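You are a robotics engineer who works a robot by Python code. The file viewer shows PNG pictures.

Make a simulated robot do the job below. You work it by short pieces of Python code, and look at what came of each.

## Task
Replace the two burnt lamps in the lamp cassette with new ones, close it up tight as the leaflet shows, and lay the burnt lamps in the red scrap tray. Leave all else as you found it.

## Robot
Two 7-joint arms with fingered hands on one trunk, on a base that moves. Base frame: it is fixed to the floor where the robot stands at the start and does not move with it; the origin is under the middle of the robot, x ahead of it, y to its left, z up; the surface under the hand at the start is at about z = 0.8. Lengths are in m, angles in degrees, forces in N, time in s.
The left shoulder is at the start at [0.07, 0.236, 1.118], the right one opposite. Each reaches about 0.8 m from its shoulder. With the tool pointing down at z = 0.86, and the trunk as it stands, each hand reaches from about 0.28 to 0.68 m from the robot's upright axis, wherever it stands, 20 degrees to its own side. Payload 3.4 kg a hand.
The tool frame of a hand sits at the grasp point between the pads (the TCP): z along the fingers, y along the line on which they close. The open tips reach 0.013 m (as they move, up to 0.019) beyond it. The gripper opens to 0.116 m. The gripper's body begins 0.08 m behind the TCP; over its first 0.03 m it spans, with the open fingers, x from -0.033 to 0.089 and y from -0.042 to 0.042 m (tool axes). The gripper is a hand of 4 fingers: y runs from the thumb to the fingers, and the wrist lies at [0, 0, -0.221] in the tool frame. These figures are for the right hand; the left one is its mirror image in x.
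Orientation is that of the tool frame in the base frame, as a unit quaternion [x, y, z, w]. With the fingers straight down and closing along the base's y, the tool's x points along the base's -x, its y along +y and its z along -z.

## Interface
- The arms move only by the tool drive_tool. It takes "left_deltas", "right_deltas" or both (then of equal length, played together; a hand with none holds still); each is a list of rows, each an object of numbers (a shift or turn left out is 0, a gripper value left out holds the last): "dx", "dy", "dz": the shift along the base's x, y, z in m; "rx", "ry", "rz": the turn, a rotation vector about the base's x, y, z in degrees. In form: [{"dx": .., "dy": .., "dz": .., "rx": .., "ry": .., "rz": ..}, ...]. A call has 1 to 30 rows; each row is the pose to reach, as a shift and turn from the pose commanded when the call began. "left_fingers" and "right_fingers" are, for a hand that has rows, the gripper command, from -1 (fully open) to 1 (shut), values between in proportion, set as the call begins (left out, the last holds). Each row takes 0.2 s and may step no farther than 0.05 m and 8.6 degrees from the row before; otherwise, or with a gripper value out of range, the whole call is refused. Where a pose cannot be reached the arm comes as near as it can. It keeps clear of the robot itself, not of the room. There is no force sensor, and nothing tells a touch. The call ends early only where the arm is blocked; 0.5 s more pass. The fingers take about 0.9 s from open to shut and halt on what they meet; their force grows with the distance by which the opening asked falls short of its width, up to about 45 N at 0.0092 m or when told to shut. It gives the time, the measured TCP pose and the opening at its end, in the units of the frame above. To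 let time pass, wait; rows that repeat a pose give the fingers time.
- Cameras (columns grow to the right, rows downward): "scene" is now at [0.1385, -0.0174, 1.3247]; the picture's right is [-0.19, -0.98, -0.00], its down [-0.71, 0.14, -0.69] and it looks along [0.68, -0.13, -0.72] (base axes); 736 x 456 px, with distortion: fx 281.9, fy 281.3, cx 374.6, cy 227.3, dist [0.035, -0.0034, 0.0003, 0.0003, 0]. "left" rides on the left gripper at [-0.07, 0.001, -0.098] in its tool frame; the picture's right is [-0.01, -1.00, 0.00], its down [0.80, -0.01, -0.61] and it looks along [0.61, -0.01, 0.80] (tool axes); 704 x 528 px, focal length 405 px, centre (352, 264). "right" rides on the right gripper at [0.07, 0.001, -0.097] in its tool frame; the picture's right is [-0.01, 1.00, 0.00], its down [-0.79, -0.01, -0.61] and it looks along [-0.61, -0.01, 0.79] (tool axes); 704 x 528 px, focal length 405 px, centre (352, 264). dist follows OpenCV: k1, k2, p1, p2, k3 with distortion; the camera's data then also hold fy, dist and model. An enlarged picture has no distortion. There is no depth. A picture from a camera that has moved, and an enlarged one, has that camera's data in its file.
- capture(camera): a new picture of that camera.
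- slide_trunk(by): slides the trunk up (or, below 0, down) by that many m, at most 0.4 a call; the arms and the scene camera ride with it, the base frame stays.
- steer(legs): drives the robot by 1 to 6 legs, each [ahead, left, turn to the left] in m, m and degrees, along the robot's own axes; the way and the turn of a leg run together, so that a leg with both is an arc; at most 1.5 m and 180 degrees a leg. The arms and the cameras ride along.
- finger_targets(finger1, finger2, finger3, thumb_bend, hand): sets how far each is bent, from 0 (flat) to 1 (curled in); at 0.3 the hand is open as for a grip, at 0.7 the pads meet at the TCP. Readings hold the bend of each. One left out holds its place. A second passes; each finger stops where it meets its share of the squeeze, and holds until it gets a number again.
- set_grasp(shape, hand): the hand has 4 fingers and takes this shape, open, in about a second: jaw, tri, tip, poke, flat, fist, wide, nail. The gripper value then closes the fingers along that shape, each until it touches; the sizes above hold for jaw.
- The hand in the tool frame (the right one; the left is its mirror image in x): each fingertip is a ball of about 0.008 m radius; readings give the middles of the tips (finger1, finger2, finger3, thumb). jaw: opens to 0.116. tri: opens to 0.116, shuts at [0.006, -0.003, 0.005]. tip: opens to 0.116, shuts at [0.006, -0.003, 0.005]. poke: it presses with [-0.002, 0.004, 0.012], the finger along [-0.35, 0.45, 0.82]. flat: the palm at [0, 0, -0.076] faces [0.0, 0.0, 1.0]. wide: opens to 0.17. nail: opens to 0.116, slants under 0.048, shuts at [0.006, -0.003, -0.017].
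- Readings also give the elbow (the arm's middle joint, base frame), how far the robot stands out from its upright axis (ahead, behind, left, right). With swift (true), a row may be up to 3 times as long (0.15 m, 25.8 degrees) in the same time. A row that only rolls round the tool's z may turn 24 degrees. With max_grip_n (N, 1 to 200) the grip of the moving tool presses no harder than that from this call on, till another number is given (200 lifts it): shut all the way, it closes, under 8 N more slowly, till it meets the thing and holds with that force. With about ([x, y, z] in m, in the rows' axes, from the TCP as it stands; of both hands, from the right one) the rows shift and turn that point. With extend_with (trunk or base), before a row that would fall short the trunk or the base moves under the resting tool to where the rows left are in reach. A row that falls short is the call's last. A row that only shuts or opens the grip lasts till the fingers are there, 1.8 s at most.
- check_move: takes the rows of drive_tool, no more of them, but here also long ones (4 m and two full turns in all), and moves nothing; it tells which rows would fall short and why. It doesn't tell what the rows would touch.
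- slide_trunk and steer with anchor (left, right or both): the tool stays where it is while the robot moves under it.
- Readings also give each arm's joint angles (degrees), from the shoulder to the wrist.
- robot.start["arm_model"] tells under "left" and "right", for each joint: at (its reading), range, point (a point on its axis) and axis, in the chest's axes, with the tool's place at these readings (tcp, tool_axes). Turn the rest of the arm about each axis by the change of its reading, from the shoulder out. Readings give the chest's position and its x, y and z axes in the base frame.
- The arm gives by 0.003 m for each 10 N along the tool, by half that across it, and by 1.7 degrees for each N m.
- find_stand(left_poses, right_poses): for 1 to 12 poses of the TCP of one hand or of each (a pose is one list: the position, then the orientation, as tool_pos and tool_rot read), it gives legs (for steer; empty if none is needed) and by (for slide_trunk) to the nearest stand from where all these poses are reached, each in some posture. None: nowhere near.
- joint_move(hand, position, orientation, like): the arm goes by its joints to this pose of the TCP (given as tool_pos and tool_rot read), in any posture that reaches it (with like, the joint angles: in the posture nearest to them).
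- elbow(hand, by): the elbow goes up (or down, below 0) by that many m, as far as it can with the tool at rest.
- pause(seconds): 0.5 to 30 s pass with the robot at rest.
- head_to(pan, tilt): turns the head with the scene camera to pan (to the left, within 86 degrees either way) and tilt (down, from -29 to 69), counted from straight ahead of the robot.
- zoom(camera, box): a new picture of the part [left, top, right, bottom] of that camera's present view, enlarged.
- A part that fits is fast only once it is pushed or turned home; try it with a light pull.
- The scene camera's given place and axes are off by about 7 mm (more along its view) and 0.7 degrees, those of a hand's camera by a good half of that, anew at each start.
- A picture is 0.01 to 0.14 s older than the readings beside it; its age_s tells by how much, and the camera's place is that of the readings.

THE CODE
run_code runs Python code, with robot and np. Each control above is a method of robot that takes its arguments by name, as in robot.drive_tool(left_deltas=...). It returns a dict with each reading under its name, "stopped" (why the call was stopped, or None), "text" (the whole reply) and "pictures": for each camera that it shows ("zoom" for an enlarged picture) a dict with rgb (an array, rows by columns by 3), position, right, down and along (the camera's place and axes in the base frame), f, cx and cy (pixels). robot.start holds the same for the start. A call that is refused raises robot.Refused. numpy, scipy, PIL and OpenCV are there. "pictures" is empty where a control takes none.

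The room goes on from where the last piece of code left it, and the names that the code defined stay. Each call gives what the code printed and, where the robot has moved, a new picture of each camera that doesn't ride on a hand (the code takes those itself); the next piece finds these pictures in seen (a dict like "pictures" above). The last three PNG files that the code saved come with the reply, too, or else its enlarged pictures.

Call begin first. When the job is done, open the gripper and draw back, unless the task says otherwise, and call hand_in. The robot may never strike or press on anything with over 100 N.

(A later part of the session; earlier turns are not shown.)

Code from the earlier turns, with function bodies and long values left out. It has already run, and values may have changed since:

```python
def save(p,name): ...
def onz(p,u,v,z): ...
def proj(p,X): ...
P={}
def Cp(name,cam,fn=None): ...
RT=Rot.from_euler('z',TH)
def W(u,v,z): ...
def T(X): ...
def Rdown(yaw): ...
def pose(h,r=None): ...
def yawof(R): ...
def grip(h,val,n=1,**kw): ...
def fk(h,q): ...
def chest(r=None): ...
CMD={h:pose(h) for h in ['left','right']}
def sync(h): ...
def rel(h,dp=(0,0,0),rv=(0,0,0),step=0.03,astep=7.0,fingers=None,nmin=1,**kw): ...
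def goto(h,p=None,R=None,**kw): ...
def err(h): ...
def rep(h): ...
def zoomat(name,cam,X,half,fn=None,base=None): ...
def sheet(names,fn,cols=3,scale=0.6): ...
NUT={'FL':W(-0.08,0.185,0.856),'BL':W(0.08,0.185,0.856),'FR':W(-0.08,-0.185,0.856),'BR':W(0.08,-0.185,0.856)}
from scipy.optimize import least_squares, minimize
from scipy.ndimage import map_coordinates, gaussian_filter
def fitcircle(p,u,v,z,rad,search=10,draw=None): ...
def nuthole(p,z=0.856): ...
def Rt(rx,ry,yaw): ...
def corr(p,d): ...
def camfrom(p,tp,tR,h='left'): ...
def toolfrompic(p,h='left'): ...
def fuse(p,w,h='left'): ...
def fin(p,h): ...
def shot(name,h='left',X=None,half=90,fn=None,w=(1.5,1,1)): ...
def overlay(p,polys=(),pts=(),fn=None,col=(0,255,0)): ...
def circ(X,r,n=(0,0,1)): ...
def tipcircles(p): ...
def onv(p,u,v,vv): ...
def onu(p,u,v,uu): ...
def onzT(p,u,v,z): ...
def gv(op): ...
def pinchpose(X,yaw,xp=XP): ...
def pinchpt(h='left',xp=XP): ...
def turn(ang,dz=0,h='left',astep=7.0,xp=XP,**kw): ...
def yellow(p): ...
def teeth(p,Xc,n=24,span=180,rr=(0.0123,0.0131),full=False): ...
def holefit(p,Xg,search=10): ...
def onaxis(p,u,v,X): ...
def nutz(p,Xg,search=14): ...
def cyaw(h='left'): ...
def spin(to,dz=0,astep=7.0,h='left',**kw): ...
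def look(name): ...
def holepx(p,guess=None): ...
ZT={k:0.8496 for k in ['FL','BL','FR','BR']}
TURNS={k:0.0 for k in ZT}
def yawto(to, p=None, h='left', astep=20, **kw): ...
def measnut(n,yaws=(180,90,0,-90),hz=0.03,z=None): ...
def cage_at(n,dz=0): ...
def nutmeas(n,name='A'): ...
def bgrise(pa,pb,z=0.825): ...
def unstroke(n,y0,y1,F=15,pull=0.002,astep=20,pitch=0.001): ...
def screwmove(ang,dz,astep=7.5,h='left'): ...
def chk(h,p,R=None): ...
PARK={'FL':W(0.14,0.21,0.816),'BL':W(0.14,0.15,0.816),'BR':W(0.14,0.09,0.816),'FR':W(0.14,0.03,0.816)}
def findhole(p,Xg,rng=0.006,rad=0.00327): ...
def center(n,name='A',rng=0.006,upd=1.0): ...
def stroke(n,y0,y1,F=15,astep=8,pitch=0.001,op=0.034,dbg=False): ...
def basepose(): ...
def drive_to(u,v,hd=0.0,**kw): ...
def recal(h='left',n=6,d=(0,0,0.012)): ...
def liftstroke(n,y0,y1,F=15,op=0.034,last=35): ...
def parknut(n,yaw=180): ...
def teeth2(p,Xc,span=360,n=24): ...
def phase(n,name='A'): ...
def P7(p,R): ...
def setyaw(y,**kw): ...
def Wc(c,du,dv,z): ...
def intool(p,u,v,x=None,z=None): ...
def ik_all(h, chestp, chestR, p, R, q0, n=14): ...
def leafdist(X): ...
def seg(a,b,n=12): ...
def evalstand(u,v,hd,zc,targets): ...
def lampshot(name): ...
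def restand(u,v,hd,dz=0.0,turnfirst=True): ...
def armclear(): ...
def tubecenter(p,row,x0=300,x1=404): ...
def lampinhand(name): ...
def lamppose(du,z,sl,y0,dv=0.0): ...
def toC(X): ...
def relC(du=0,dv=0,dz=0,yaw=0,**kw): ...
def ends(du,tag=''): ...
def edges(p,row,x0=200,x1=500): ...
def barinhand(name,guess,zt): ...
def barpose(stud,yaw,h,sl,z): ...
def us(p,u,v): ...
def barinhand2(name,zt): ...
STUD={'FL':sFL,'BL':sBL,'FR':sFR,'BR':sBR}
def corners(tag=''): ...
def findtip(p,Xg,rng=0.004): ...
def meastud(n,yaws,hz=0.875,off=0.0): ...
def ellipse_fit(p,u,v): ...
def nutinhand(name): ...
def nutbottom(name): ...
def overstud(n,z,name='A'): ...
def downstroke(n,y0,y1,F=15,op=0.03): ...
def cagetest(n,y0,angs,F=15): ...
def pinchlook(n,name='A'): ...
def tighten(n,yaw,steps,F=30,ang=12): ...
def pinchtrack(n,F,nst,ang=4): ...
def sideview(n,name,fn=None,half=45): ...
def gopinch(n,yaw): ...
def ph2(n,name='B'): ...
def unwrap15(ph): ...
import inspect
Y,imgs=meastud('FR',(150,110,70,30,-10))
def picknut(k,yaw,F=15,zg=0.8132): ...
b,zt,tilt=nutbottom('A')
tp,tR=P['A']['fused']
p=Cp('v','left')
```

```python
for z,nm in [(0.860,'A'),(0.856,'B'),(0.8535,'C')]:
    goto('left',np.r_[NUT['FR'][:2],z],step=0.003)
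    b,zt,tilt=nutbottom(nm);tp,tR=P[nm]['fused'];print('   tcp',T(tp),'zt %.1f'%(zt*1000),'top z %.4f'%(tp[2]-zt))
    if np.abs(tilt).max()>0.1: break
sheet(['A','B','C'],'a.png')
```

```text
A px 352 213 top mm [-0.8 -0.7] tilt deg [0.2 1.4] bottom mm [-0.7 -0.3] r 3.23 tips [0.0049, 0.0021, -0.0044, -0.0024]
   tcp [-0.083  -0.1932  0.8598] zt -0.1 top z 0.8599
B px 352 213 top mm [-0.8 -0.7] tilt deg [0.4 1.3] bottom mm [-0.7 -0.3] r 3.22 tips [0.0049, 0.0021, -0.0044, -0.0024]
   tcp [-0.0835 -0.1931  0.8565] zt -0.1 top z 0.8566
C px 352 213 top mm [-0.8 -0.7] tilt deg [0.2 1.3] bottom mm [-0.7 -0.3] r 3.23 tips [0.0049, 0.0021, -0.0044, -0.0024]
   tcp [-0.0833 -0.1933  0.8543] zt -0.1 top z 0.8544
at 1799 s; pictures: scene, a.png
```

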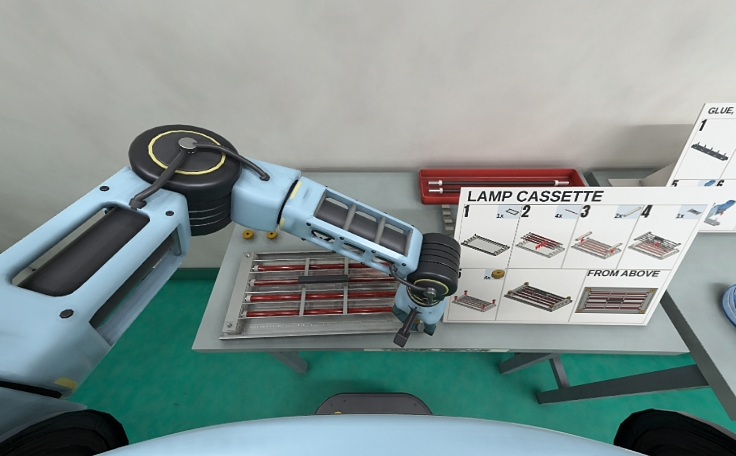

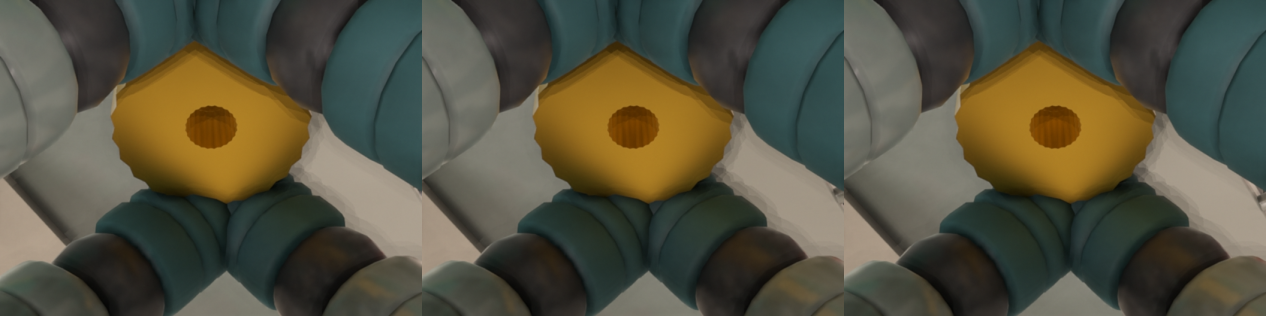

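```python
rel('left',(0,0,-0.0015),step=0.001)
b,zt,tilt=nutbottom('A');tp,tR=P['A']['fused'];print('   tcp',T(tp),'zt %.1f'%(zt*1000),'top z %.4f'%(tp[2]-zt))
screwmove(-83,-0.001)
b,zt,tilt=nutbottom('B');tp,tR=P['B']['fused'];print('   tcp',T(tp),'zt %.1f'%(zt*1000),'top z %.4f'%(tp[2]-zt))
screwmove(-83,-0.0005)
b,zt,tilt=nutbottom('C');tp,tR=P['C']['fused'];print('   tcp',T(tp),'zt %.1f'%(zt*1000),'top z %.4f'%(tp[2]-zt))
grip('left',gv(0.03))
ZT['FR']=0.8528;TURNS['FR']=-166
print(center('FR','D'))
sheet(['A','B','C','D'],'a.png')
```

```text
A px 354 213 top mm [-0.7 -0.9] tilt deg [-0.3  0.4] bottom mm [-0.8 -0.7] r 3.22 tips [0.0049, 0.0021, -0.0044, -0.0024]
   tcp [-0.0833 -0.1936  0.8523] zt -0.2 top z 0.8524
B px 349 221 top mm [ 0.  -0.5] tilt deg [-1.1  0.2] bottom mm [-0.3 -0.4] r 3.20 tips [0.0065, 0.0005, -0.0057, -0.0015]
   tcp [-0.0832 -0.1935  0.8515] zt -1.1 top z 0.8526
C px 331 230 top mm [0.8 0.9] tilt deg [-1.4  0.3] bottom mm [0.3 1. ] r 3.26 tips [0.0065, 0.0005, -0.0057, -0.0015]
   tcp [-0.0831 -0.1941  0.8511] zt -2.1 top z 0.8532
(array([ 0.5504, -0.2927,  0.8528]), array([-0.7634,  0.2446]), np.float64(0.7573216837931959), (338, 238))
at 1807 s; pictures: scene, a.png
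```

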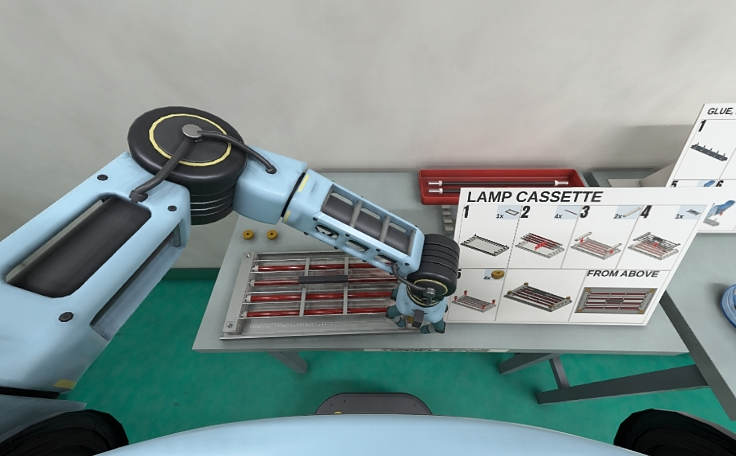

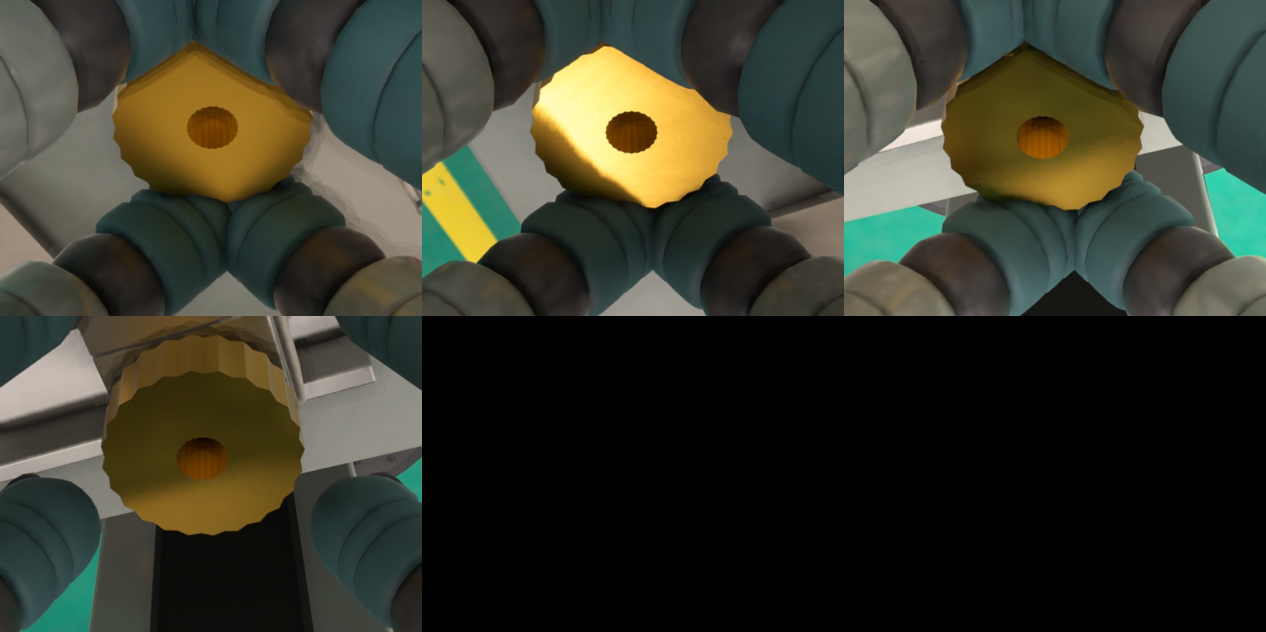

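```python
for i in range(4): downstroke('FR',156,-17)
goto('left',cage_at('FR',0.025),step=0.02)
Y,nm=measnut('FR',(-15,40,95,150))
sheet(nm,'a.png')
```

```text
FR turns -0.94 zexp 0.8524 before [0.3 0.2] (340, 235) after [-0.3 -0.2] (342, 226) s 0.79 q7 -2.3 t 1819.2
   phase (1.6, 0.197)
FR turns -1.42 zexp 0.8519 before [0.9 0.1] (344, 236) after [-0.7 -0.5] (349, 234) s 0.82 q7 -2.4 t 1832.3
   phase (0.3, 0.203)
FR turns -1.90 zexp 0.8515 before [0.4 0.6] (348, 226) after [ 0.1 -0.2] (348, 222) s 0.77 q7 -2.2 t 1844.7
   phase (12.9, 0.202)
FR turns -2.38 zexp 0.8511 before [0.1 0.2] (344, 219) after [-0.7  0.5] (341, 232) s 0.78 q7 -2.2 t 1857.0
   phase (9.2, 0.203)
   -15 [-0.0843 -0.1935  0.8511] 3.42 0.75
   40 [-0.0835 -0.1936  0.8511] 3.41 0.96
   95 [-0.0829 -0.1934  0.8511] 3.4 0.78
   150 [-0.083  -0.1931  0.8511] 3.41 0.81
FR [-0.0833 -0.1932  0.8518] [0.0007, 0.0002, 0.0004, 0.0003]
at 1864 s; pictures: scene, a.png
```

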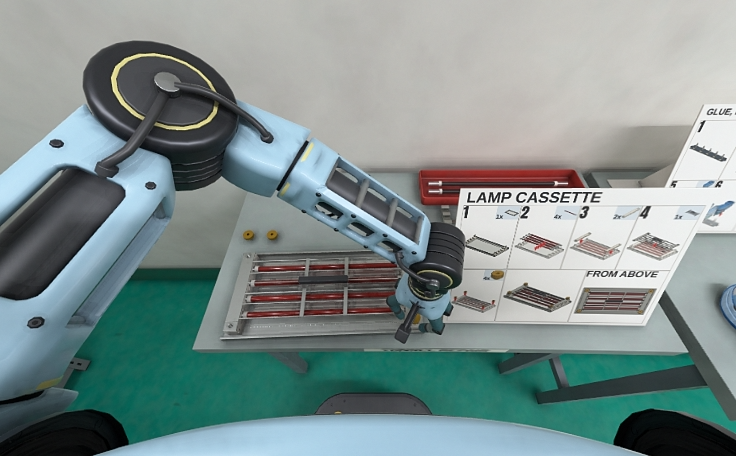

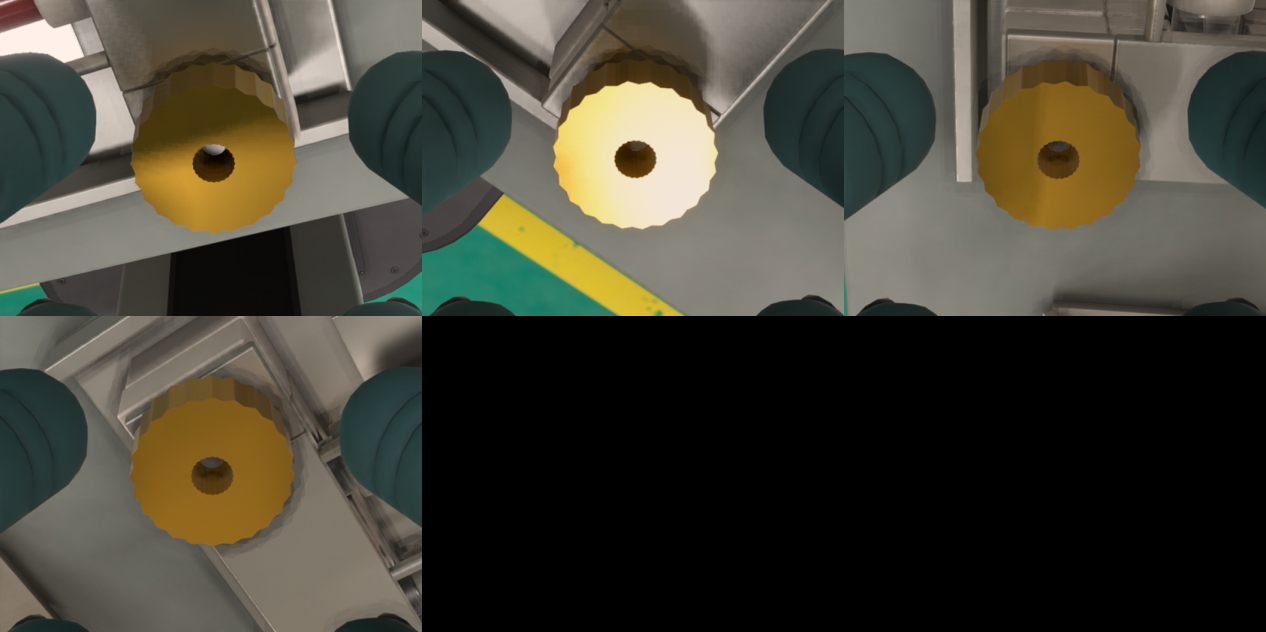

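```python
ZT['FR']=0.8514
for i in range(6): downstroke('FR',156,-17)
goto('left',cage_at('FR',0.025),step=0.02)
Y,nm=measnut('FR',(-15,40,95,150))
sheet(nm,'a.png')
```

```text
FR turns -2.86 zexp 0.8510 before [-0.   0.4] (352, 223) after [ 0.1 -0.7] (349, 220) s 0.77 q7 -2.2 t 1874.7
   phase (12.9, 0.207)
FR turns -3.34 zexp 0.8505 before [0.1 0.4] (346, 224) after [-0.1 -0.4] (349, 227) s 0.76 q7 -2.4 t 1887.4
   phase (6.3, 0.196)
FR turns -3.83 zexp 0.8501 before [-0.3  1.1] (355, 213) after [ 0.6 -0.5] (354, 213) s 0.73 q7 -1.9 t 1900.3
   phase (6.3, 0.198)
FR turns -4.31 zexp 0.8497 before [ 0.3 -0.2] (342, 226) after [ 5.5 -5.3] (389, 156) s 0.70 q7 -2.0 t 1913.2
Traceback (most recent call last):
  File "code139", line 2, in <module>
    for i in range(6): downstroke('FR',156,-17)
                       ~~~~~~~~~~^^^^^^^^^^^^^^
  File "code119", line 3, in downstroke
    stroke(n,y0,y1,F=F,op=op,pitch=0.0009);ZT[n]=max(ZT[n],0.8497);print('   phase',phase(n,'D'))
    ~~~~~~^^^^^^^^^^^^^^^^^^^^^^^^^^^^^^^^
  File "code38", line 25, in stroke
    if s1<0.3 or np.linalg.norm(d1)>3: raise RuntimeError('moved')
                                       ^^^^^^^^^^^^^^^^^^^^^^^^^^^
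RuntimeError: moved
at 1913 s; pictures: scene, 2113_zoom.png, 2117_zoom.png, 2121_zoom.png
```

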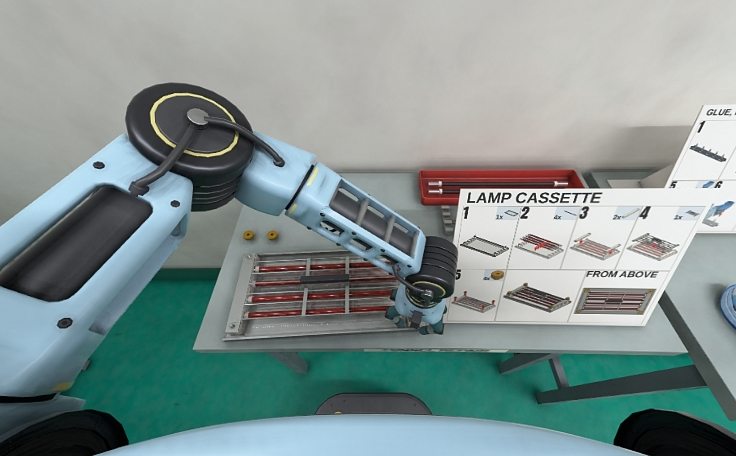

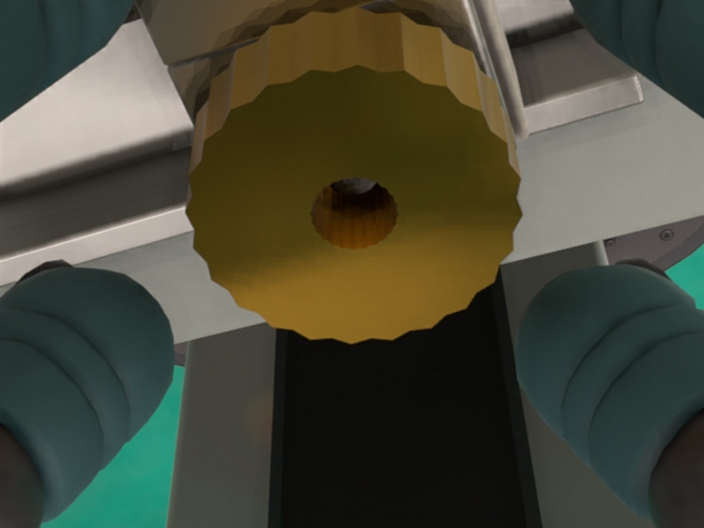

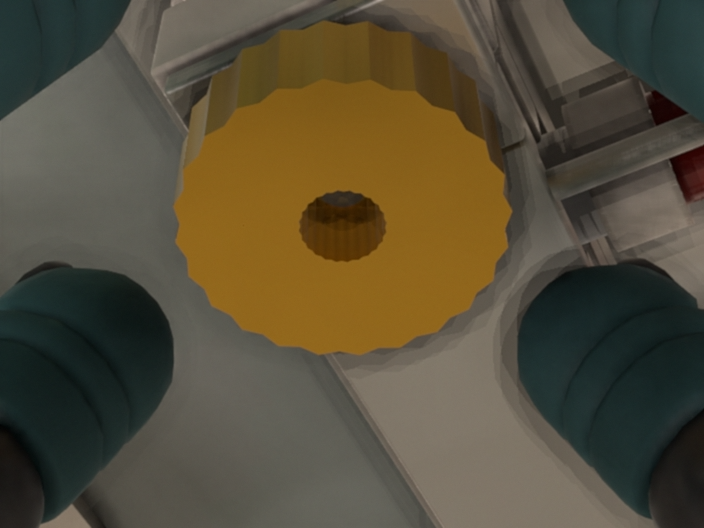

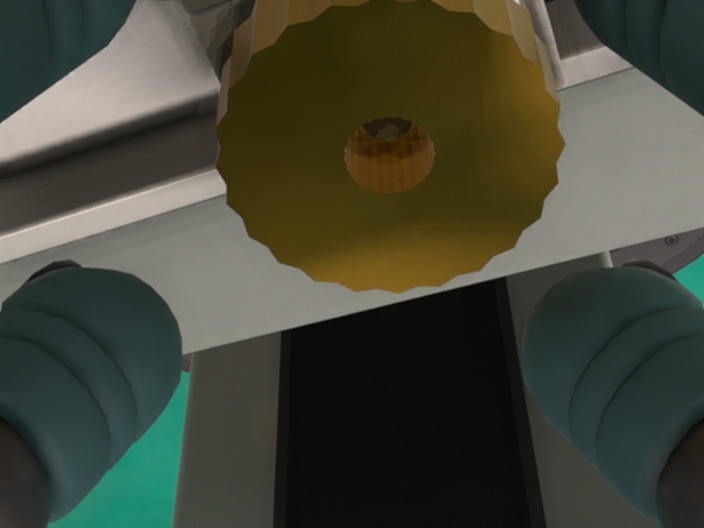

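```python
NUT['FR'][:2]+=RT.apply([0.0055,-0.0053,0])[:2]
rel('left',(0,0,0.028),step=0.012)
ZT['FR']=0.849
Y,nm=measnut('FR',(-15,40,95,140))
NUT['FR']=Y.copy()
sheet(nm,'a.png')
sheet(['cal%d'%i for i in range(12)],'b.png')
sheet(['calB%d'%i for i in range(4)]+['calC%d'%i for i in range(6)]+['g0','g1'],'c.png')
```

```text
-15 [-0.0791 -0.1968  0.849 ] 3.45 0.76
   40 [-0.0781 -0.1981  0.849 ] 3.42 0.93
   95 [-0.0777 -0.1979  0.849 ] 3.44 0.81
   140 [-0.0779 -0.1969  0.849 ] 3.47 0.84
FR [-0.078  -0.1971  0.8502] [0.0004, 0.0007, 0.0002, 0.0006]
at 1920 s; pictures: scene, a.png, b.png, c.png
```

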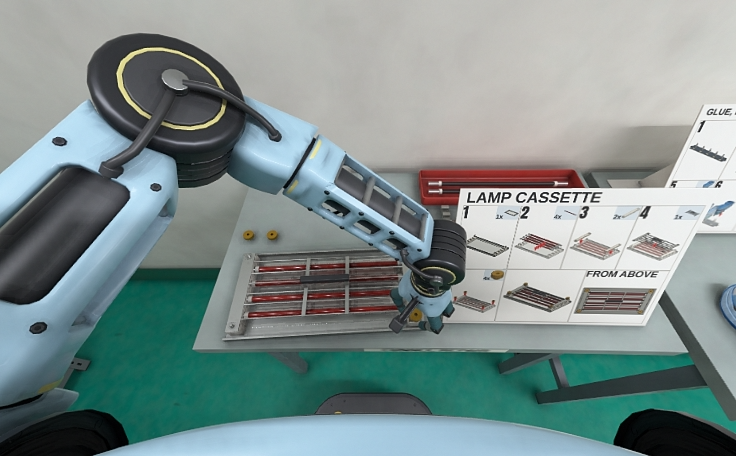

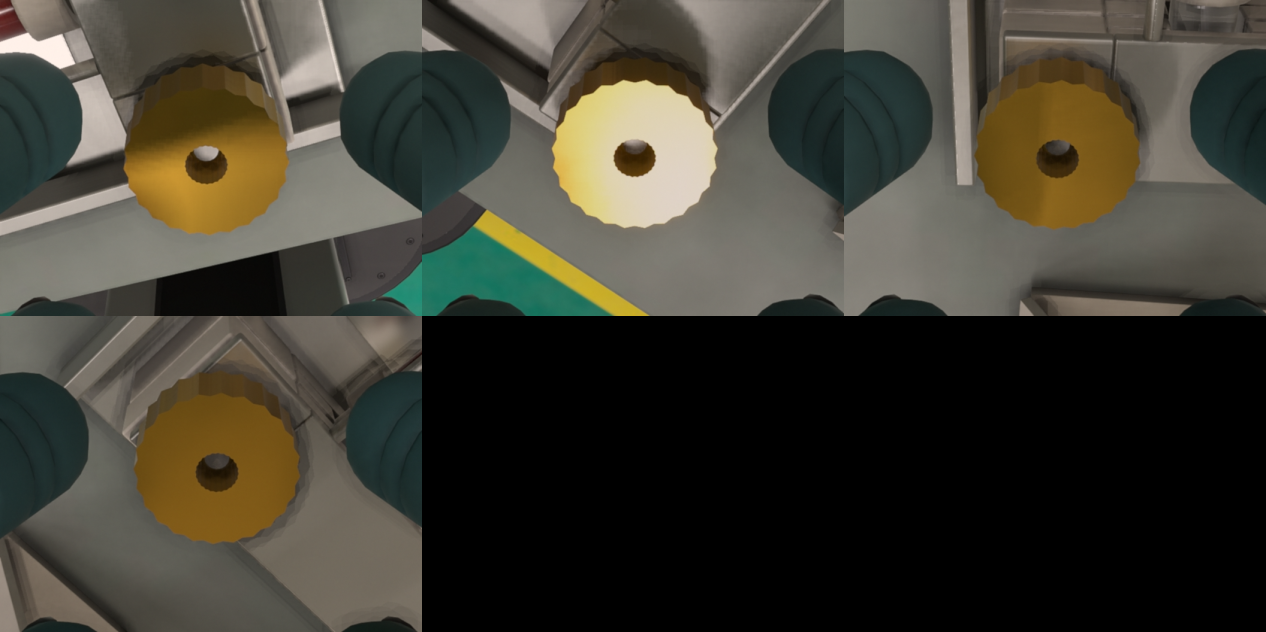

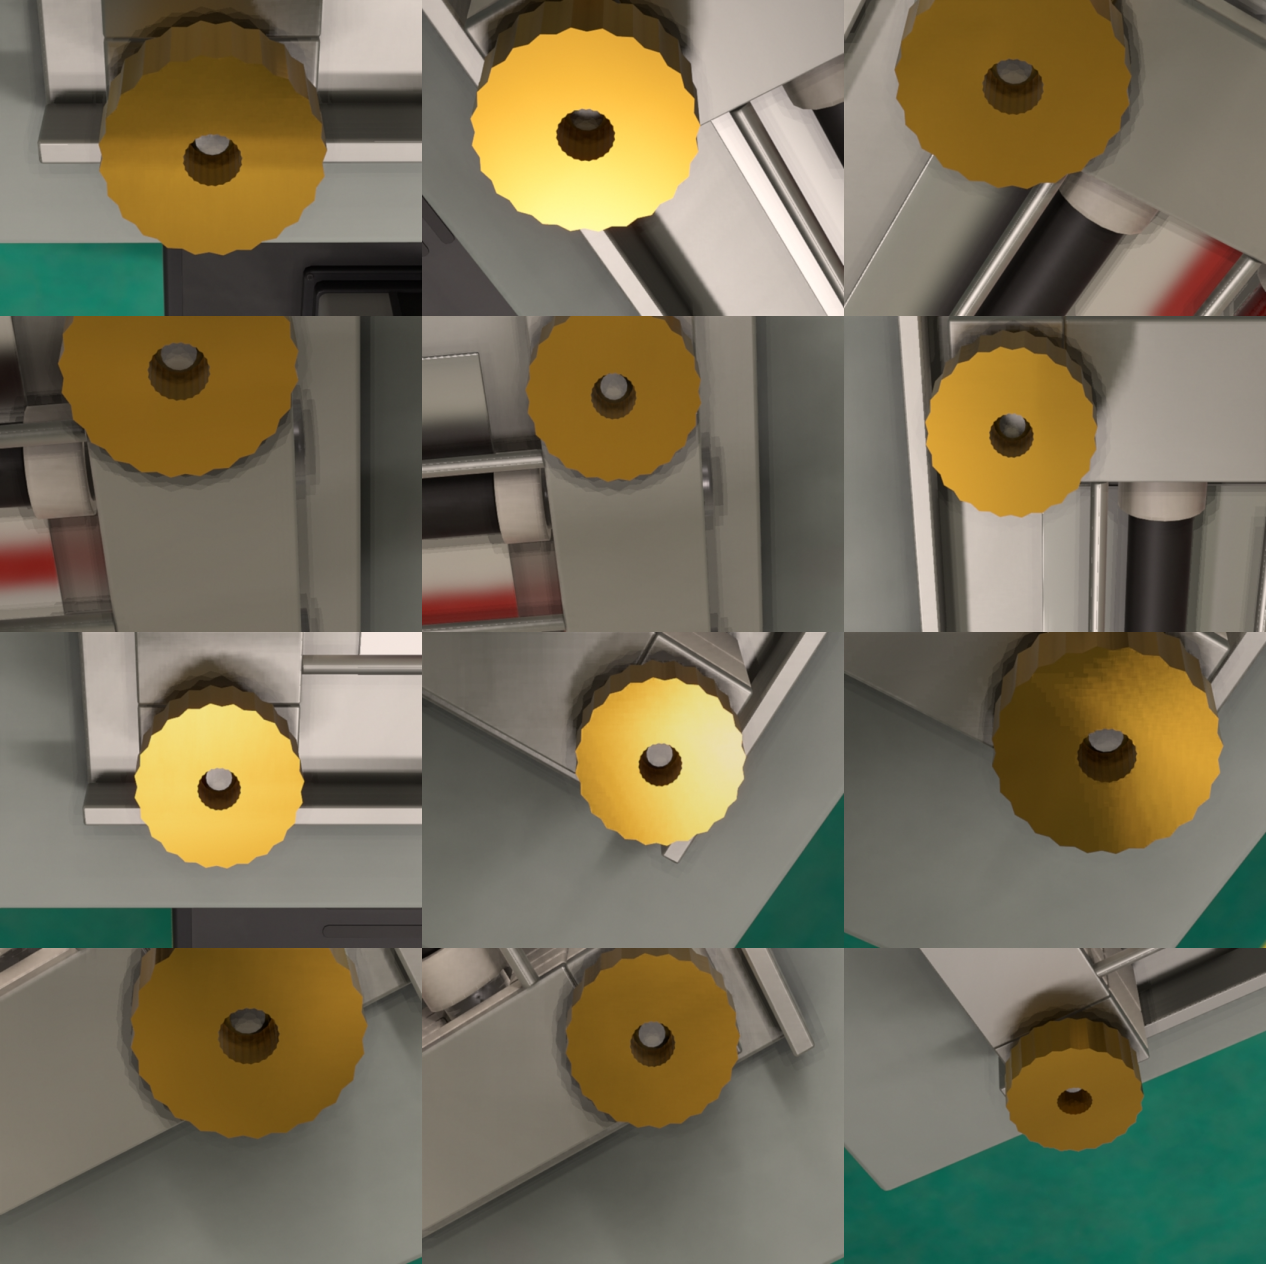

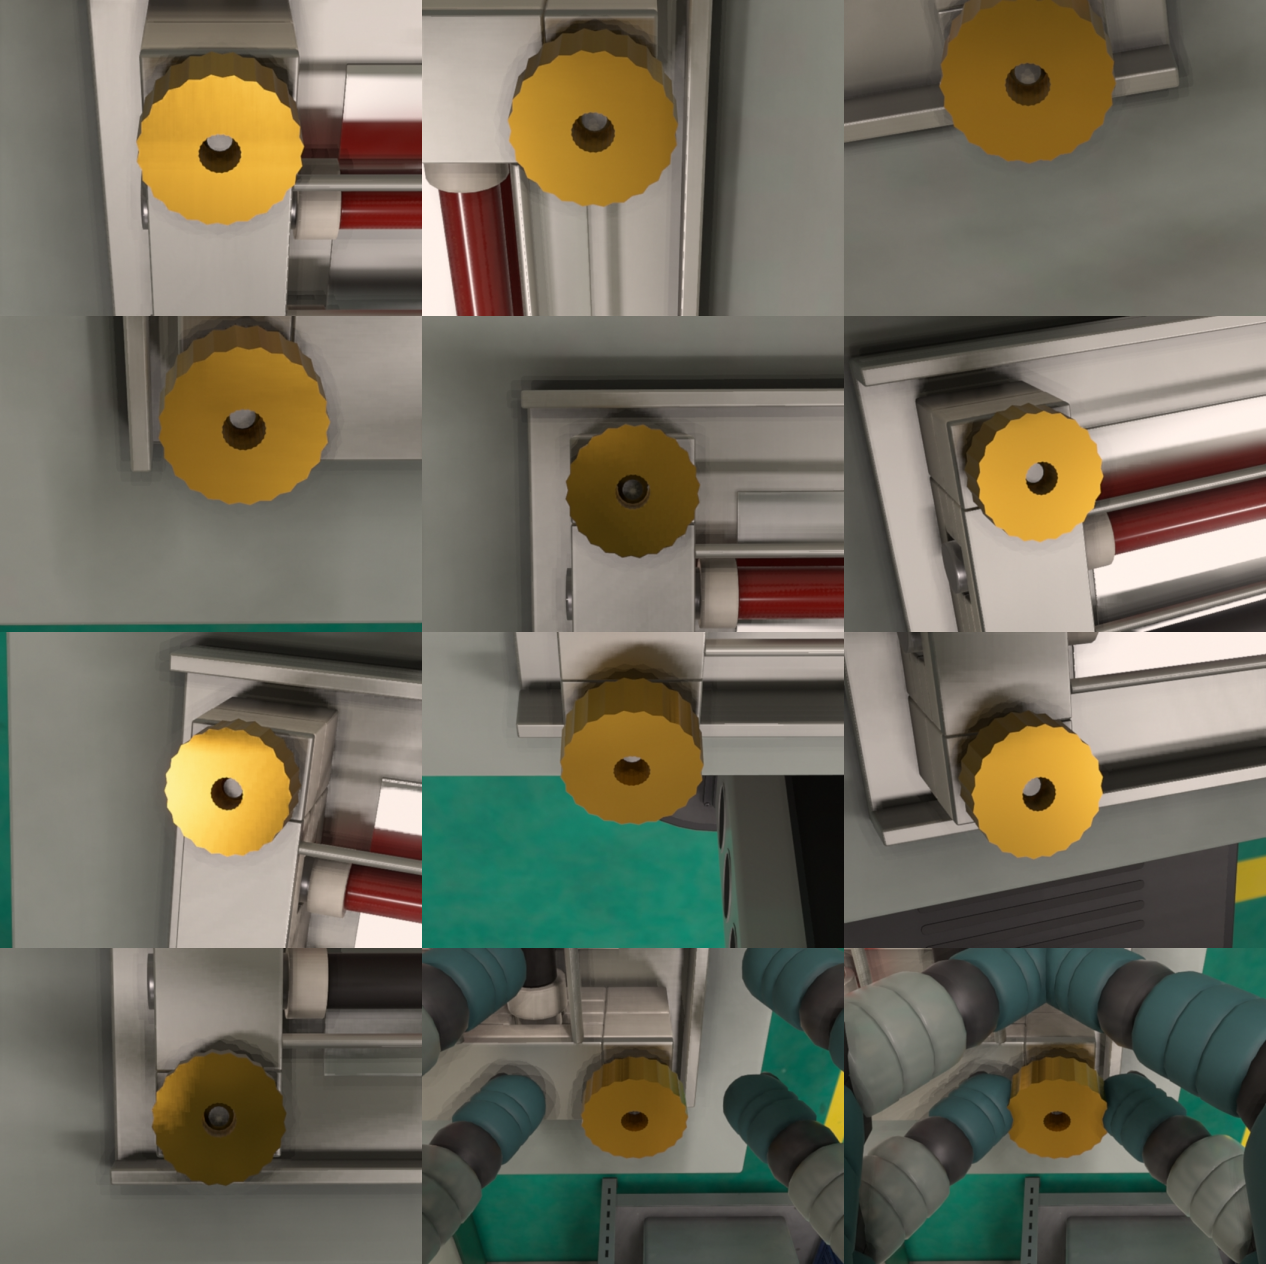

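```python
def holecentre(p,X,rng=0.006):
    u,v,rad,s=findhole(p,X,rng);pts=ellipse_fit(p,u,v)
    Q=np.array([onz(p,a,b,X[2]) for a,b in pts])[:,:2]
    sol=least_squares(lambda x:(np.linalg.norm(Q-x[:2],axis=1)-x[2])*1000,[*Q.mean(0),0.0033],loss='soft_l1',f_scale=0.05,x_scale=1e-3)
    return np.r_[sol.x[:2],X[2]],sol.x[2],s
def studdepth(p,X,rng=0.006,dbg=None):
    C,r,s=holecentre(p,X,rng)
    im=np.asarray(p['rgb']).astype(float);g=gaussian_filter(np.sqrt(im[...,2]+2),0.8)
    az=np.arctan2(*(C-p['position'])[[1,0]]);a=az+np.radians(np.linspace(-35,35,21));dirs=np.stack([np.cos(a),np.sin(a),0*a],1)
    ds=np.arange(0.002,0.009,0.00002);sc=[]
    for d in ds:
        v=[]
        for rr in (0.0019,0.0021):
            q=proj(p,C-[0,0,d]+rr*dirs);v.append(map_coordinates(g,[q[:,1],q[:,0]],order=1,mode='nearest').mean())
        # must be visible through the hole
        E=C-[0,0,d]+0.002*dirs[10];t=(C[2]-p['position'][2])/(E[2]-p['position'][2]);H=p['position']+t*(E-p['position'])
        sc.append((v[0]-v[1]) if np.linalg.norm(H-C)<r-0.0004 else -9)
    sc=np.array(sc);i=sc.argmax();ang=np.degrees(np.arctan2(np.linalg.norm((C-p['position'])[:2]),p['position'][2]-C[2]))
    return round(ds[i]*1000,2),round(sc[i],2),round(ang,1),round(r*1000,2)
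def findany(p,z=0.849):
    im=np.asarray(p['rgb']).astype(float);m=(im[...,0]>1.8*im[...,2]+10)&(im[...,1]>0.5*im[...,0])
    from scipy.ndimage import binary_fill_holes,label,binary_opening
    f=binary_fill_holes(m);h=binary_opening(f&~m,iterations=3);l,n=label(h)
    if n==0: return None
    k=1+np.argmax([(l==i).sum() for i in range(1,n+1)]);vv,uu=np.nonzero(l==k);return onz(p,uu.mean(),vv.mean(),z)
for k in ['cal%d'%i for i in range(12)]+['calB%d'%i for i in range(4)]+['calC%d'%i for i in (1,2,3,4)]+['mFR%d'%i for i in range(4)]+['mBR%d'%i for i in range(4)]:
    try:
        X=findany(P[k]);print(k,T(X)[:2],studdepth(P[k],X))
    except Exception as e: print(k,'err',e)
```

```text
cal0 [-0.0822  0.1848] (np.float64(4.8), np.float64(5.35), np.float64(29.9), np.float64(3.48))
cal1 [-0.0841  0.1889] (np.float64(4.9), np.float64(2.68), np.float64(28.8), np.float64(3.4))
cal2 [-0.0881  0.1891] (np.float64(4.88), np.float64(3.25), np.float64(26.7), np.float64(3.32))
cal3 [-0.0915  0.1821] (np.float64(5.24), np.float64(2.7), np.float64(24.7), np.float64(2.79))
cal4 [-0.0913  0.1828] (np.float64(4.74), np.float64(3.2), np.float64(17.4), np.float64(3.4))
cal5 [-0.0867  0.1899] (np.float64(4.74), np.float64(2.01), np.float64(19.2), np.float64(3.37))
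cal6 [-0.081   0.1841] (np.float64(4.58), np.float64(5.43), np.float64(21.1), np.float64(3.37))
cal7 err unsupported operand type(s) for -: 'NoneType' and 'float'
cal8 [-0.0836  0.1796] (np.float64(4.82), np.float64(5.51), np.float64(27.9), np.float64(3.42))
cal9 [-0.0874  0.181 ] (np.float64(5.6), np.float64(2.41), np.float64(26.2), np.float64(3.01))
cal10 [-0.0868  0.1789] (np.float64(4.68), np.float64(4.0), np.float64(18.4), np.float64(3.41))
cal11 [-0.084   0.1827] (np.float64(4.76), np.float64(3.27), np.float64(41.9), np.float64(5.32))
calB0 [0.079  0.1837] (np.float64(4.6), np.float64(4.73), np.float64(27.7), np.float64(3.46))
calB1 [0.0736 0.1877] (np.float64(4.72), np.float64(2.55), np.float64(25.9), np.float64(3.44))
calB2 [0.0685 0.1826] (np.float64(4.82), np.float64(2.6), np.float64(23.8), np.float64(3.44))
calB3 [0.075  0.1788] (np.float64(4.62), np.float64(3.89), np.float64(25.6), np.float64(3.45))
calC1 [0.0789 0.187 ] (np.float64(4.74), np.float64(4.23), np.float64(23.9), np.float64(3.92))
calC2 [0.0787 0.183 ] (np.float64(5.44), np.float64(2.36), np.float64(22.2), np.float64(4.18))
calC3 [-0.079   0.1854] (np.float64(4.84), np.float64(3.96), np.float64(40.8), np.float64(3.95))
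calC4 [-0.0815  0.1872] (np.float64(4.74), np.float64(4.2), np.float64(27.7), np.float64(3.77))
mFR0 [-0.0771 -0.1974] (np.float64(5.06), np.float64(4.09), np.float64(27.8), np.float64(3.34))
mFR1 err unsupported operand type(s) for -: 'NoneType' and 'float'
mFR2 [-0.0778 -0.1959] (np.float64(5.16), np.float64(1.95), np.float64(27.5), np.float64(3.3))
mFR3 [-0.0794 -0.1957] (np.float64(5.18), np.float64(2.36), np.float64(26.9), np.float64(3.3))
mBR0 [ 0.078  -0.1898] (np.float64(4.78), np.float64(4.07), np.float64(29.3), np.float64(3.28))
mBR1 [ 0.0769 -0.1865] (np.float64(4.8), np.float64(1.82), np.float64(29.8), np.float64(3.28))
mBR2 [ 0.075 -0.188] (np.float64(4.86), np.float64(2.4), np.float64(30.2), np.float64(3.29))
mBR3 [ 0.0779 -0.1885] (np.float64(4.82), np.float64(2.28), np.float64(28.5), np.float64(3.26))
at 1920 s; pictures: none, as the robot has not moved
```

```python
def depthcheck(n,yaws=(0,30),hz=0.03,rng=0.006):
    out=[];X=np.r_[NUT[n][:2],0.849];Cs=[]
    goto('left',np.r_[CMD['left'][0][:2],max(CMD['left'][0][2],X[2]+hz)],step=0.012)
    for i,y in enumerate(yaws):
        yawto(y,X+[0,0,hz]);p=shot('d%d'%i,X=X,half=58);d=studdepth(p,X,rng);C=holecentre(p,X,rng)[0];Cs.append(C);out.append(d[0]);print('  ',n,y,[float(x) for x in d],T(C)[:2])
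    print(n,'depth %.2f'%np.median(out));return np.mean(Cs,0)
goto('left',np.r_[CMD['left'][0][:2],0.90]);yawto(90)
NUT['BR'][:2]+=RT.apply([0.0055,-0.006,0])[:2]
goto('left',np.r_[NUT['BR'][:2],0.90])
ZT['BR']=0.849
Y,nm=measnut('BR',(150,90,30,-10));NUT['BR']=Y.copy()
depthcheck('BR',(-10,0,15))
sheet(['d0','d1','d2'],'a.png')
```

```text
150 [ 0.0819 -0.1889  0.849 ] 3.49 0.83
   90 [ 0.0824 -0.1889  0.849 ] 3.54 0.82
   30 [ 0.0818 -0.1893  0.849 ] 3.45 0.87
   -10 [ 0.0818 -0.1898  0.849 ] 3.35 0.83
BR [ 0.082  -0.1893  0.8488] [0.0003, 0.0005, 0.0003, 0.0006]
   BR -10 [4.82, 5.87, 27.6, 2.22] [ 0.0816 -0.1894]
   BR 0 [4.56, 6.35, 27.7, 2.12] [ 0.0816 -0.1894]
   BR 15 [4.76, 3.97, 27.6, 2.16] [ 0.0818 -0.1896]
BR depth 4.76
at 1934 s; pictures: scene, a.png
```

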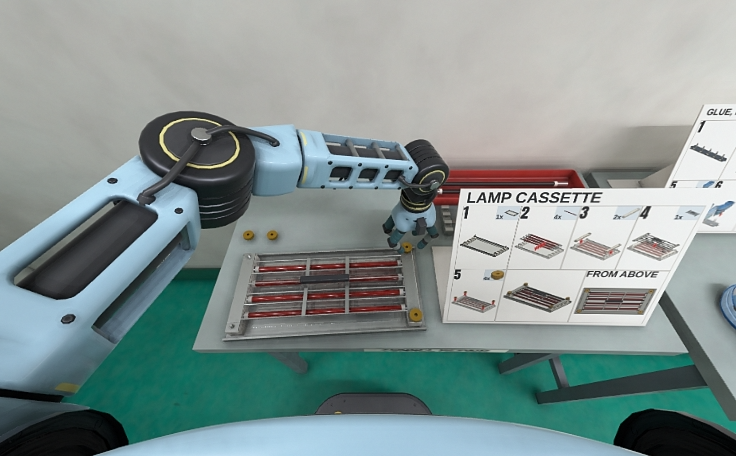

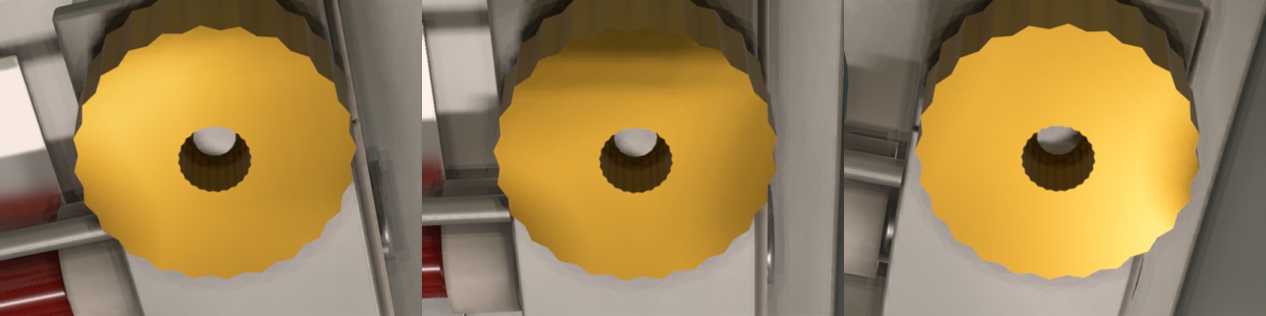

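```python
def holecentre(p,X,rng=0.006):
    u,v,rad,s=findhole(p,X,rng);C=onz(p,u,v,X[2])
    im=np.sqrt(gaussian_filter(np.asarray(p['rgb']).astype(float),(0.8,0.8,0))+2)
    a=np.linspace(0,2*np.pi,144,endpoint=False);dirs=np.stack([np.cos(a),np.sin(a),0*a],1);rs=np.arange(0.0028,0.00401,0.00001)
    for it in range(2):
        q=proj(p,(C+rs[:,None,None]*dirs[None]).reshape(-1,3))
        V=np.stack([map_coordinates(im[...,k],[q[:,1],q[:,0]],order=1,mode='nearest') for k in range(3)],-1).reshape(len(rs),len(a),3)
        G=np.linalg.norm(V[10:]-V[:-10],axis=-1);r=rs[5:-5][G.argmax(0)];Q=C[:2]+r[:,None]*dirs[:,:2]
        sol=least_squares(lambda x:(np.linalg.norm(Q-x[:2],axis=1)-x[2])*1000,[*C[:2],0.0033],loss='soft_l1',f_scale=0.05,x_scale=1e-3)
        C=np.r_[sol.x[:2],X[2]]
    return C,sol.x[2],s
def studdepth(p,X,rng=0.006,dbg=None):
    C,r,s=holecentre(p,X,rng);k=r/0.00335   # scale from the hole's apparent size
    im=np.asarray(p['rgb']).astype(float);g=gaussian_filter(np.sqrt(im[...,2]+2),0.8)
    az=np.arctan2(*(C-p['position'])[[1,0]]);a=az+np.radians(np.linspace(-35,35,21));dirs=np.stack([np.cos(a),np.sin(a),0*a],1)
    ds=np.arange(0.002,0.009,0.00002);sc=[]
    for d in ds:
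        v=[]
        for rr in (0.0019,0.0021):
            q=proj(p,C-[0,0,d*k]+rr*k*dirs);v.append(map_coordinates(g,[q[:,1],q[:,0]],order=1,mode='nearest').mean())
        E=C-[0,0,d]+0.002*dirs[10];t=(C[2]-p['position'][2])/(E[2]-p['position'][2]);H=p['position']+t*(E-p['position'])
        sc.append((v[0]-v[1]) if np.linalg.norm(H-C)<r-0.0004 else -9)
    sc=np.array(sc);i=sc.argmax();ang=np.degrees(np.arctan2(np.linalg.norm((C-p['position'])[:2]),p['position'][2]-C[2]))
    return [round(float(x),2) for x in (ds[i]*1000,sc[i],ang,r*1000)]
for k in ['cal%d'%i for i in range(12)]+['calB%d'%i for i in range(4)]+['calC%d'%i for i in (1,2,3,4)]+['mFR%d'%i for i in range(4)]+['mBR%d'%i for i in range(4)]+['d0','d1','d2']:
    try:
        X=findany(P[k]);print(k,studdepth(P[k],X))
    except Exception as e: print(k,'err',e)
```

```text
cal0 [4.74, 5.56, 29.91, 3.5]
cal1 [4.82, 2.74, 28.83, 3.44]
cal2 [4.82, 3.36, 26.68, 3.5]
cal3 [4.8, 3.17, 24.67, 3.48]
cal4 [4.74, 3.27, 17.38, 3.42]
cal5 [4.76, 2.04, 19.22, 3.39]
cal6 [4.58, 5.47, 21.09, 3.39]
cal7 err unsupported operand type(s) for -: 'NoneType' and 'float'
cal8 [4.78, 5.65, 27.93, 3.49]
cal9 [4.86, 3.71, 26.15, 3.49]
cal10 [4.7, 4.07, 18.45, 3.42]
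cal11 [4.82, 3.36, 41.96, 3.41]
calB0 [4.66, 4.81, 27.75, 3.45]
calB1 [4.72, 2.61, 25.92, 3.45]
calB2 [4.8, 2.67, 23.76, 3.45]
calB3 [4.66, 3.96, 25.61, 3.45]
calC1 [4.56, 4.28, 23.85, 3.39]
calC2 [4.52, 2.52, 22.08, 3.39]
calC3 [4.78, 3.97, 40.76, 3.36]
calC4 [4.6, 4.23, 27.68, 3.37]
mFR0 [5.14, 4.06, 27.78, 3.33]
mFR1 err unsupported operand type(s) for -: 'NoneType' and 'float'
mFR2 [5.18, 1.93, 27.55, 3.31]
mFR3 [5.18, 2.34, 26.88, 3.3]
mBR0 [4.62, 1.88, 25.69, 3.27]
mBR1 [4.64, 2.23, 25.06, 3.27]
mBR2 err unsupported operand type(s) for -: 'NoneType' and 'float'
mBR3 [4.54, 3.39, 28.12, 3.24]
d0 [4.58, 5.84, 27.59, 3.31]
d1 [4.6, 6.27, 27.68, 3.3]
d2 [4.64, 3.99, 27.62, 3.3]
at 1934 s; pictures: none, as the robot has not moved
```

```python
goto('left',np.r_[CMD['left'][0][:2],0.90]);yawto(90)
goto('left',np.r_[NUT['FR'][:2],0.90]);ZT['FR']=0.849
goto('left',cage_at('FR',0.025))
o=tighten('FR',145,4,F=25,ang=32)
rel('left',(0,0,0.022),step=0.012)
C=depthcheck('FR',(10,-5,-15));NUT['FR'][:2]=C[:2]
```

```text
start [-0.0779 -0.1973  0.849 ] 11.1 (352, 202) 0.91
0 phase 10.1 moved -1.0 [-0.0778 -0.1965  0.849 ] (350, 201) [0.0174, -0.0166] [0.0174, -0.0166] [ 0.6 -0.2 -1.2] [0.2 0.1 0.1]
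1 phase 8.6 moved -1.5 [-0.0783 -0.1985  0.849 ] (339, 224) [0.0157, -0.0157] [0.0163, -0.0146] [ 0.2 -0.6  0.8] [-0.1  0.1  0. ]
2 phase 7.3 moved -1.3 [-0.0782 -0.197   0.849 ] (335, 202) [0.0187, -0.0148] [0.0165, -0.0142] [ 0.4  0.2 -0.1] [0.2 0.3 0.1]
3 phase 6.4 moved -0.9 [-0.0784 -0.1977  0.849 ] (344, 214) [0.0189, -0.0156] [0.0149, -0.0127] [0.  0.2 0.7] [-0.   0.1  0.2]
   FR 10 [4.96, 3.23, 27.68, 3.31] [-0.0785 -0.1977]
   FR -5 [4.94, 5.2, 27.59, 3.32] [-0.0784 -0.1974]
   FR -15 [4.92, 6.13, 27.48, 3.32] [-0.0786 -0.1975]
FR depth 4.94
at 1978 s; pictures: scene, a.png
```

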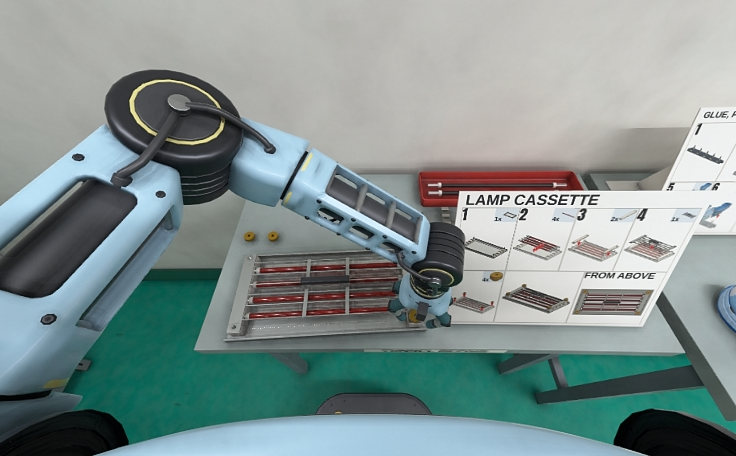

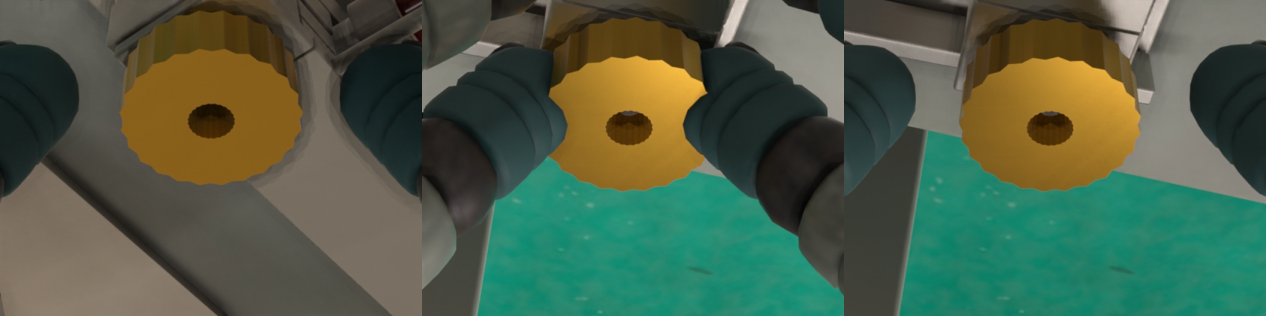

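```python
o=tighten('FR',145,4,F=25,ang=34)
rel('left',(0,0,0.022),step=0.012)
C=depthcheck('FR',(10,-5,-15));NUT['FR'][:2]=C[:2]
```

```text
start [-0.0773 -0.1972  0.849 ] 6.6 (351, 208) 0.9
0 phase 14.7 moved -6.9 [-0.078  -0.1969  0.849 ] (340, 203) [0.0169, -0.0161] [0.0169, -0.0161] [0.2 0.1 0.1] [ 0.1 -0.1 -0.1]
1 phase 7.3 moved -7.4 [-0.0782 -0.1974  0.849 ] (336, 206) [0.019, -0.0143] [0.0178, -0.0121] [ 2.7 -0.9  1.9] [-0.4 -0.3  0.3]
2 phase 5.1 moved -2.2 [-0.0773 -0.1977  0.849 ] (343, 207) [0.0147, -0.0131] [0.0147, -0.013] [-0.7 -1.  -0.2] [-0.2  0.2  0.1]
3 phase 6.4 moved 1.3 [-0.078  -0.1979  0.849 ] (348, 205) [0.0185, -0.0195] [0.0174, -0.017] [-0.7  0.5  0.9] [0.1 0.3 0.2]
   FR 10 [4.76, 3.25, 27.14, 3.3] [-0.0777 -0.1976]
   FR -5 [4.76, 3.26, 27.27, 3.31] [-0.0775 -0.1975]
   FR -15 [4.68, 6.54, 27.26, 3.31] [-0.0778 -0.1977]
FR depth 4.76
at 2026 s; pictures: scene, a.png
```

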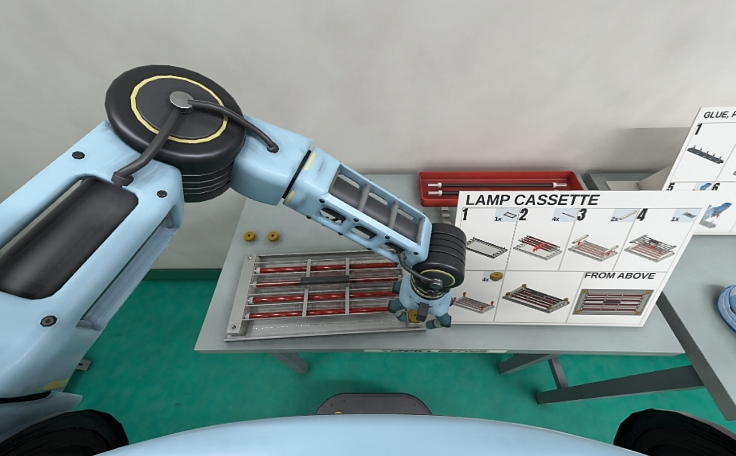

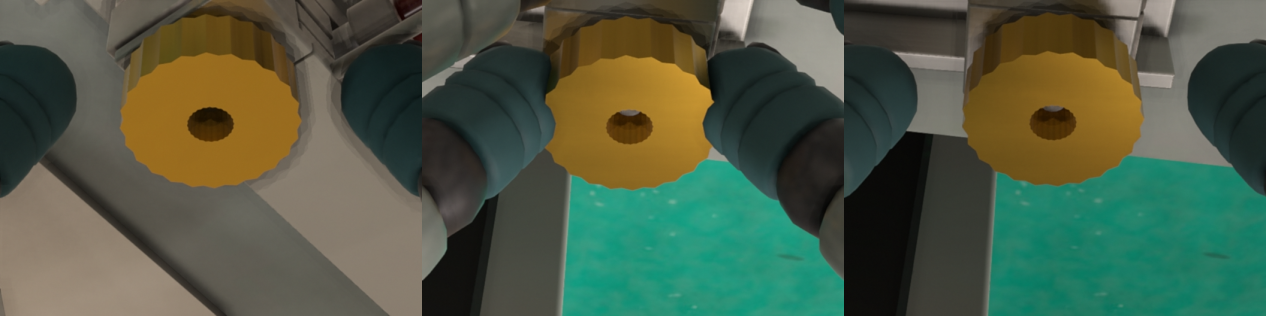

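```python
o=tighten('FR',145,4,F=25,ang=33)
rel('left',(0,0,0.022),step=0.012)
C=depthcheck('FR',(10,-5,-15));NUT['FR'][:2]=C[:2]
```

```text
start [-0.0779 -0.1967  0.849 ] 6.3 (350, 196) 0.91
0 phase 7.1 moved 0.8 [-0.0778 -0.1971  0.849 ] (343, 202) [0.0146, -0.0138] [0.0146, -0.0138] [ 0.2 -1.   0. ] [ 0.  -0.2  0.3]
1 phase 6.7 moved -0.4 [-0.0776 -0.1969  0.849 ] (346, 202) [0.0186, -0.0169] [0.0146, -0.0142] [1.4 1.6 1.2] [-0.1  0.2 -0.1]
2 phase 3.4 moved -3.3 [-0.0773 -0.1971  0.849 ] (347, 206) [0.0175, -0.0156] [0.016, -0.0156] [0.2 1.  1.1] [-0.1  0.2  0.6]
3 phase 13.0 moved -5.4 [-0.0732 -0.2022  0.849 ] (417, 179) [0.0176, -0.016] [0.0054, -0.0085] [9.7 2.  4. ] [ 0.1 -0.3 -0.4]
   FR 10 [5.98, 0.55, 28.15, 3.3] [-0.075  -0.2059]
   FR -5 [8.98, 0.67, 27.64, 3.31] [-0.0748 -0.2055]
   FR -15 [8.5, 0.17, 27.78, 3.14] [-0.0729 -0.197 ]
FR depth 8.50
at 2067 s; pictures: scene, a.png
```

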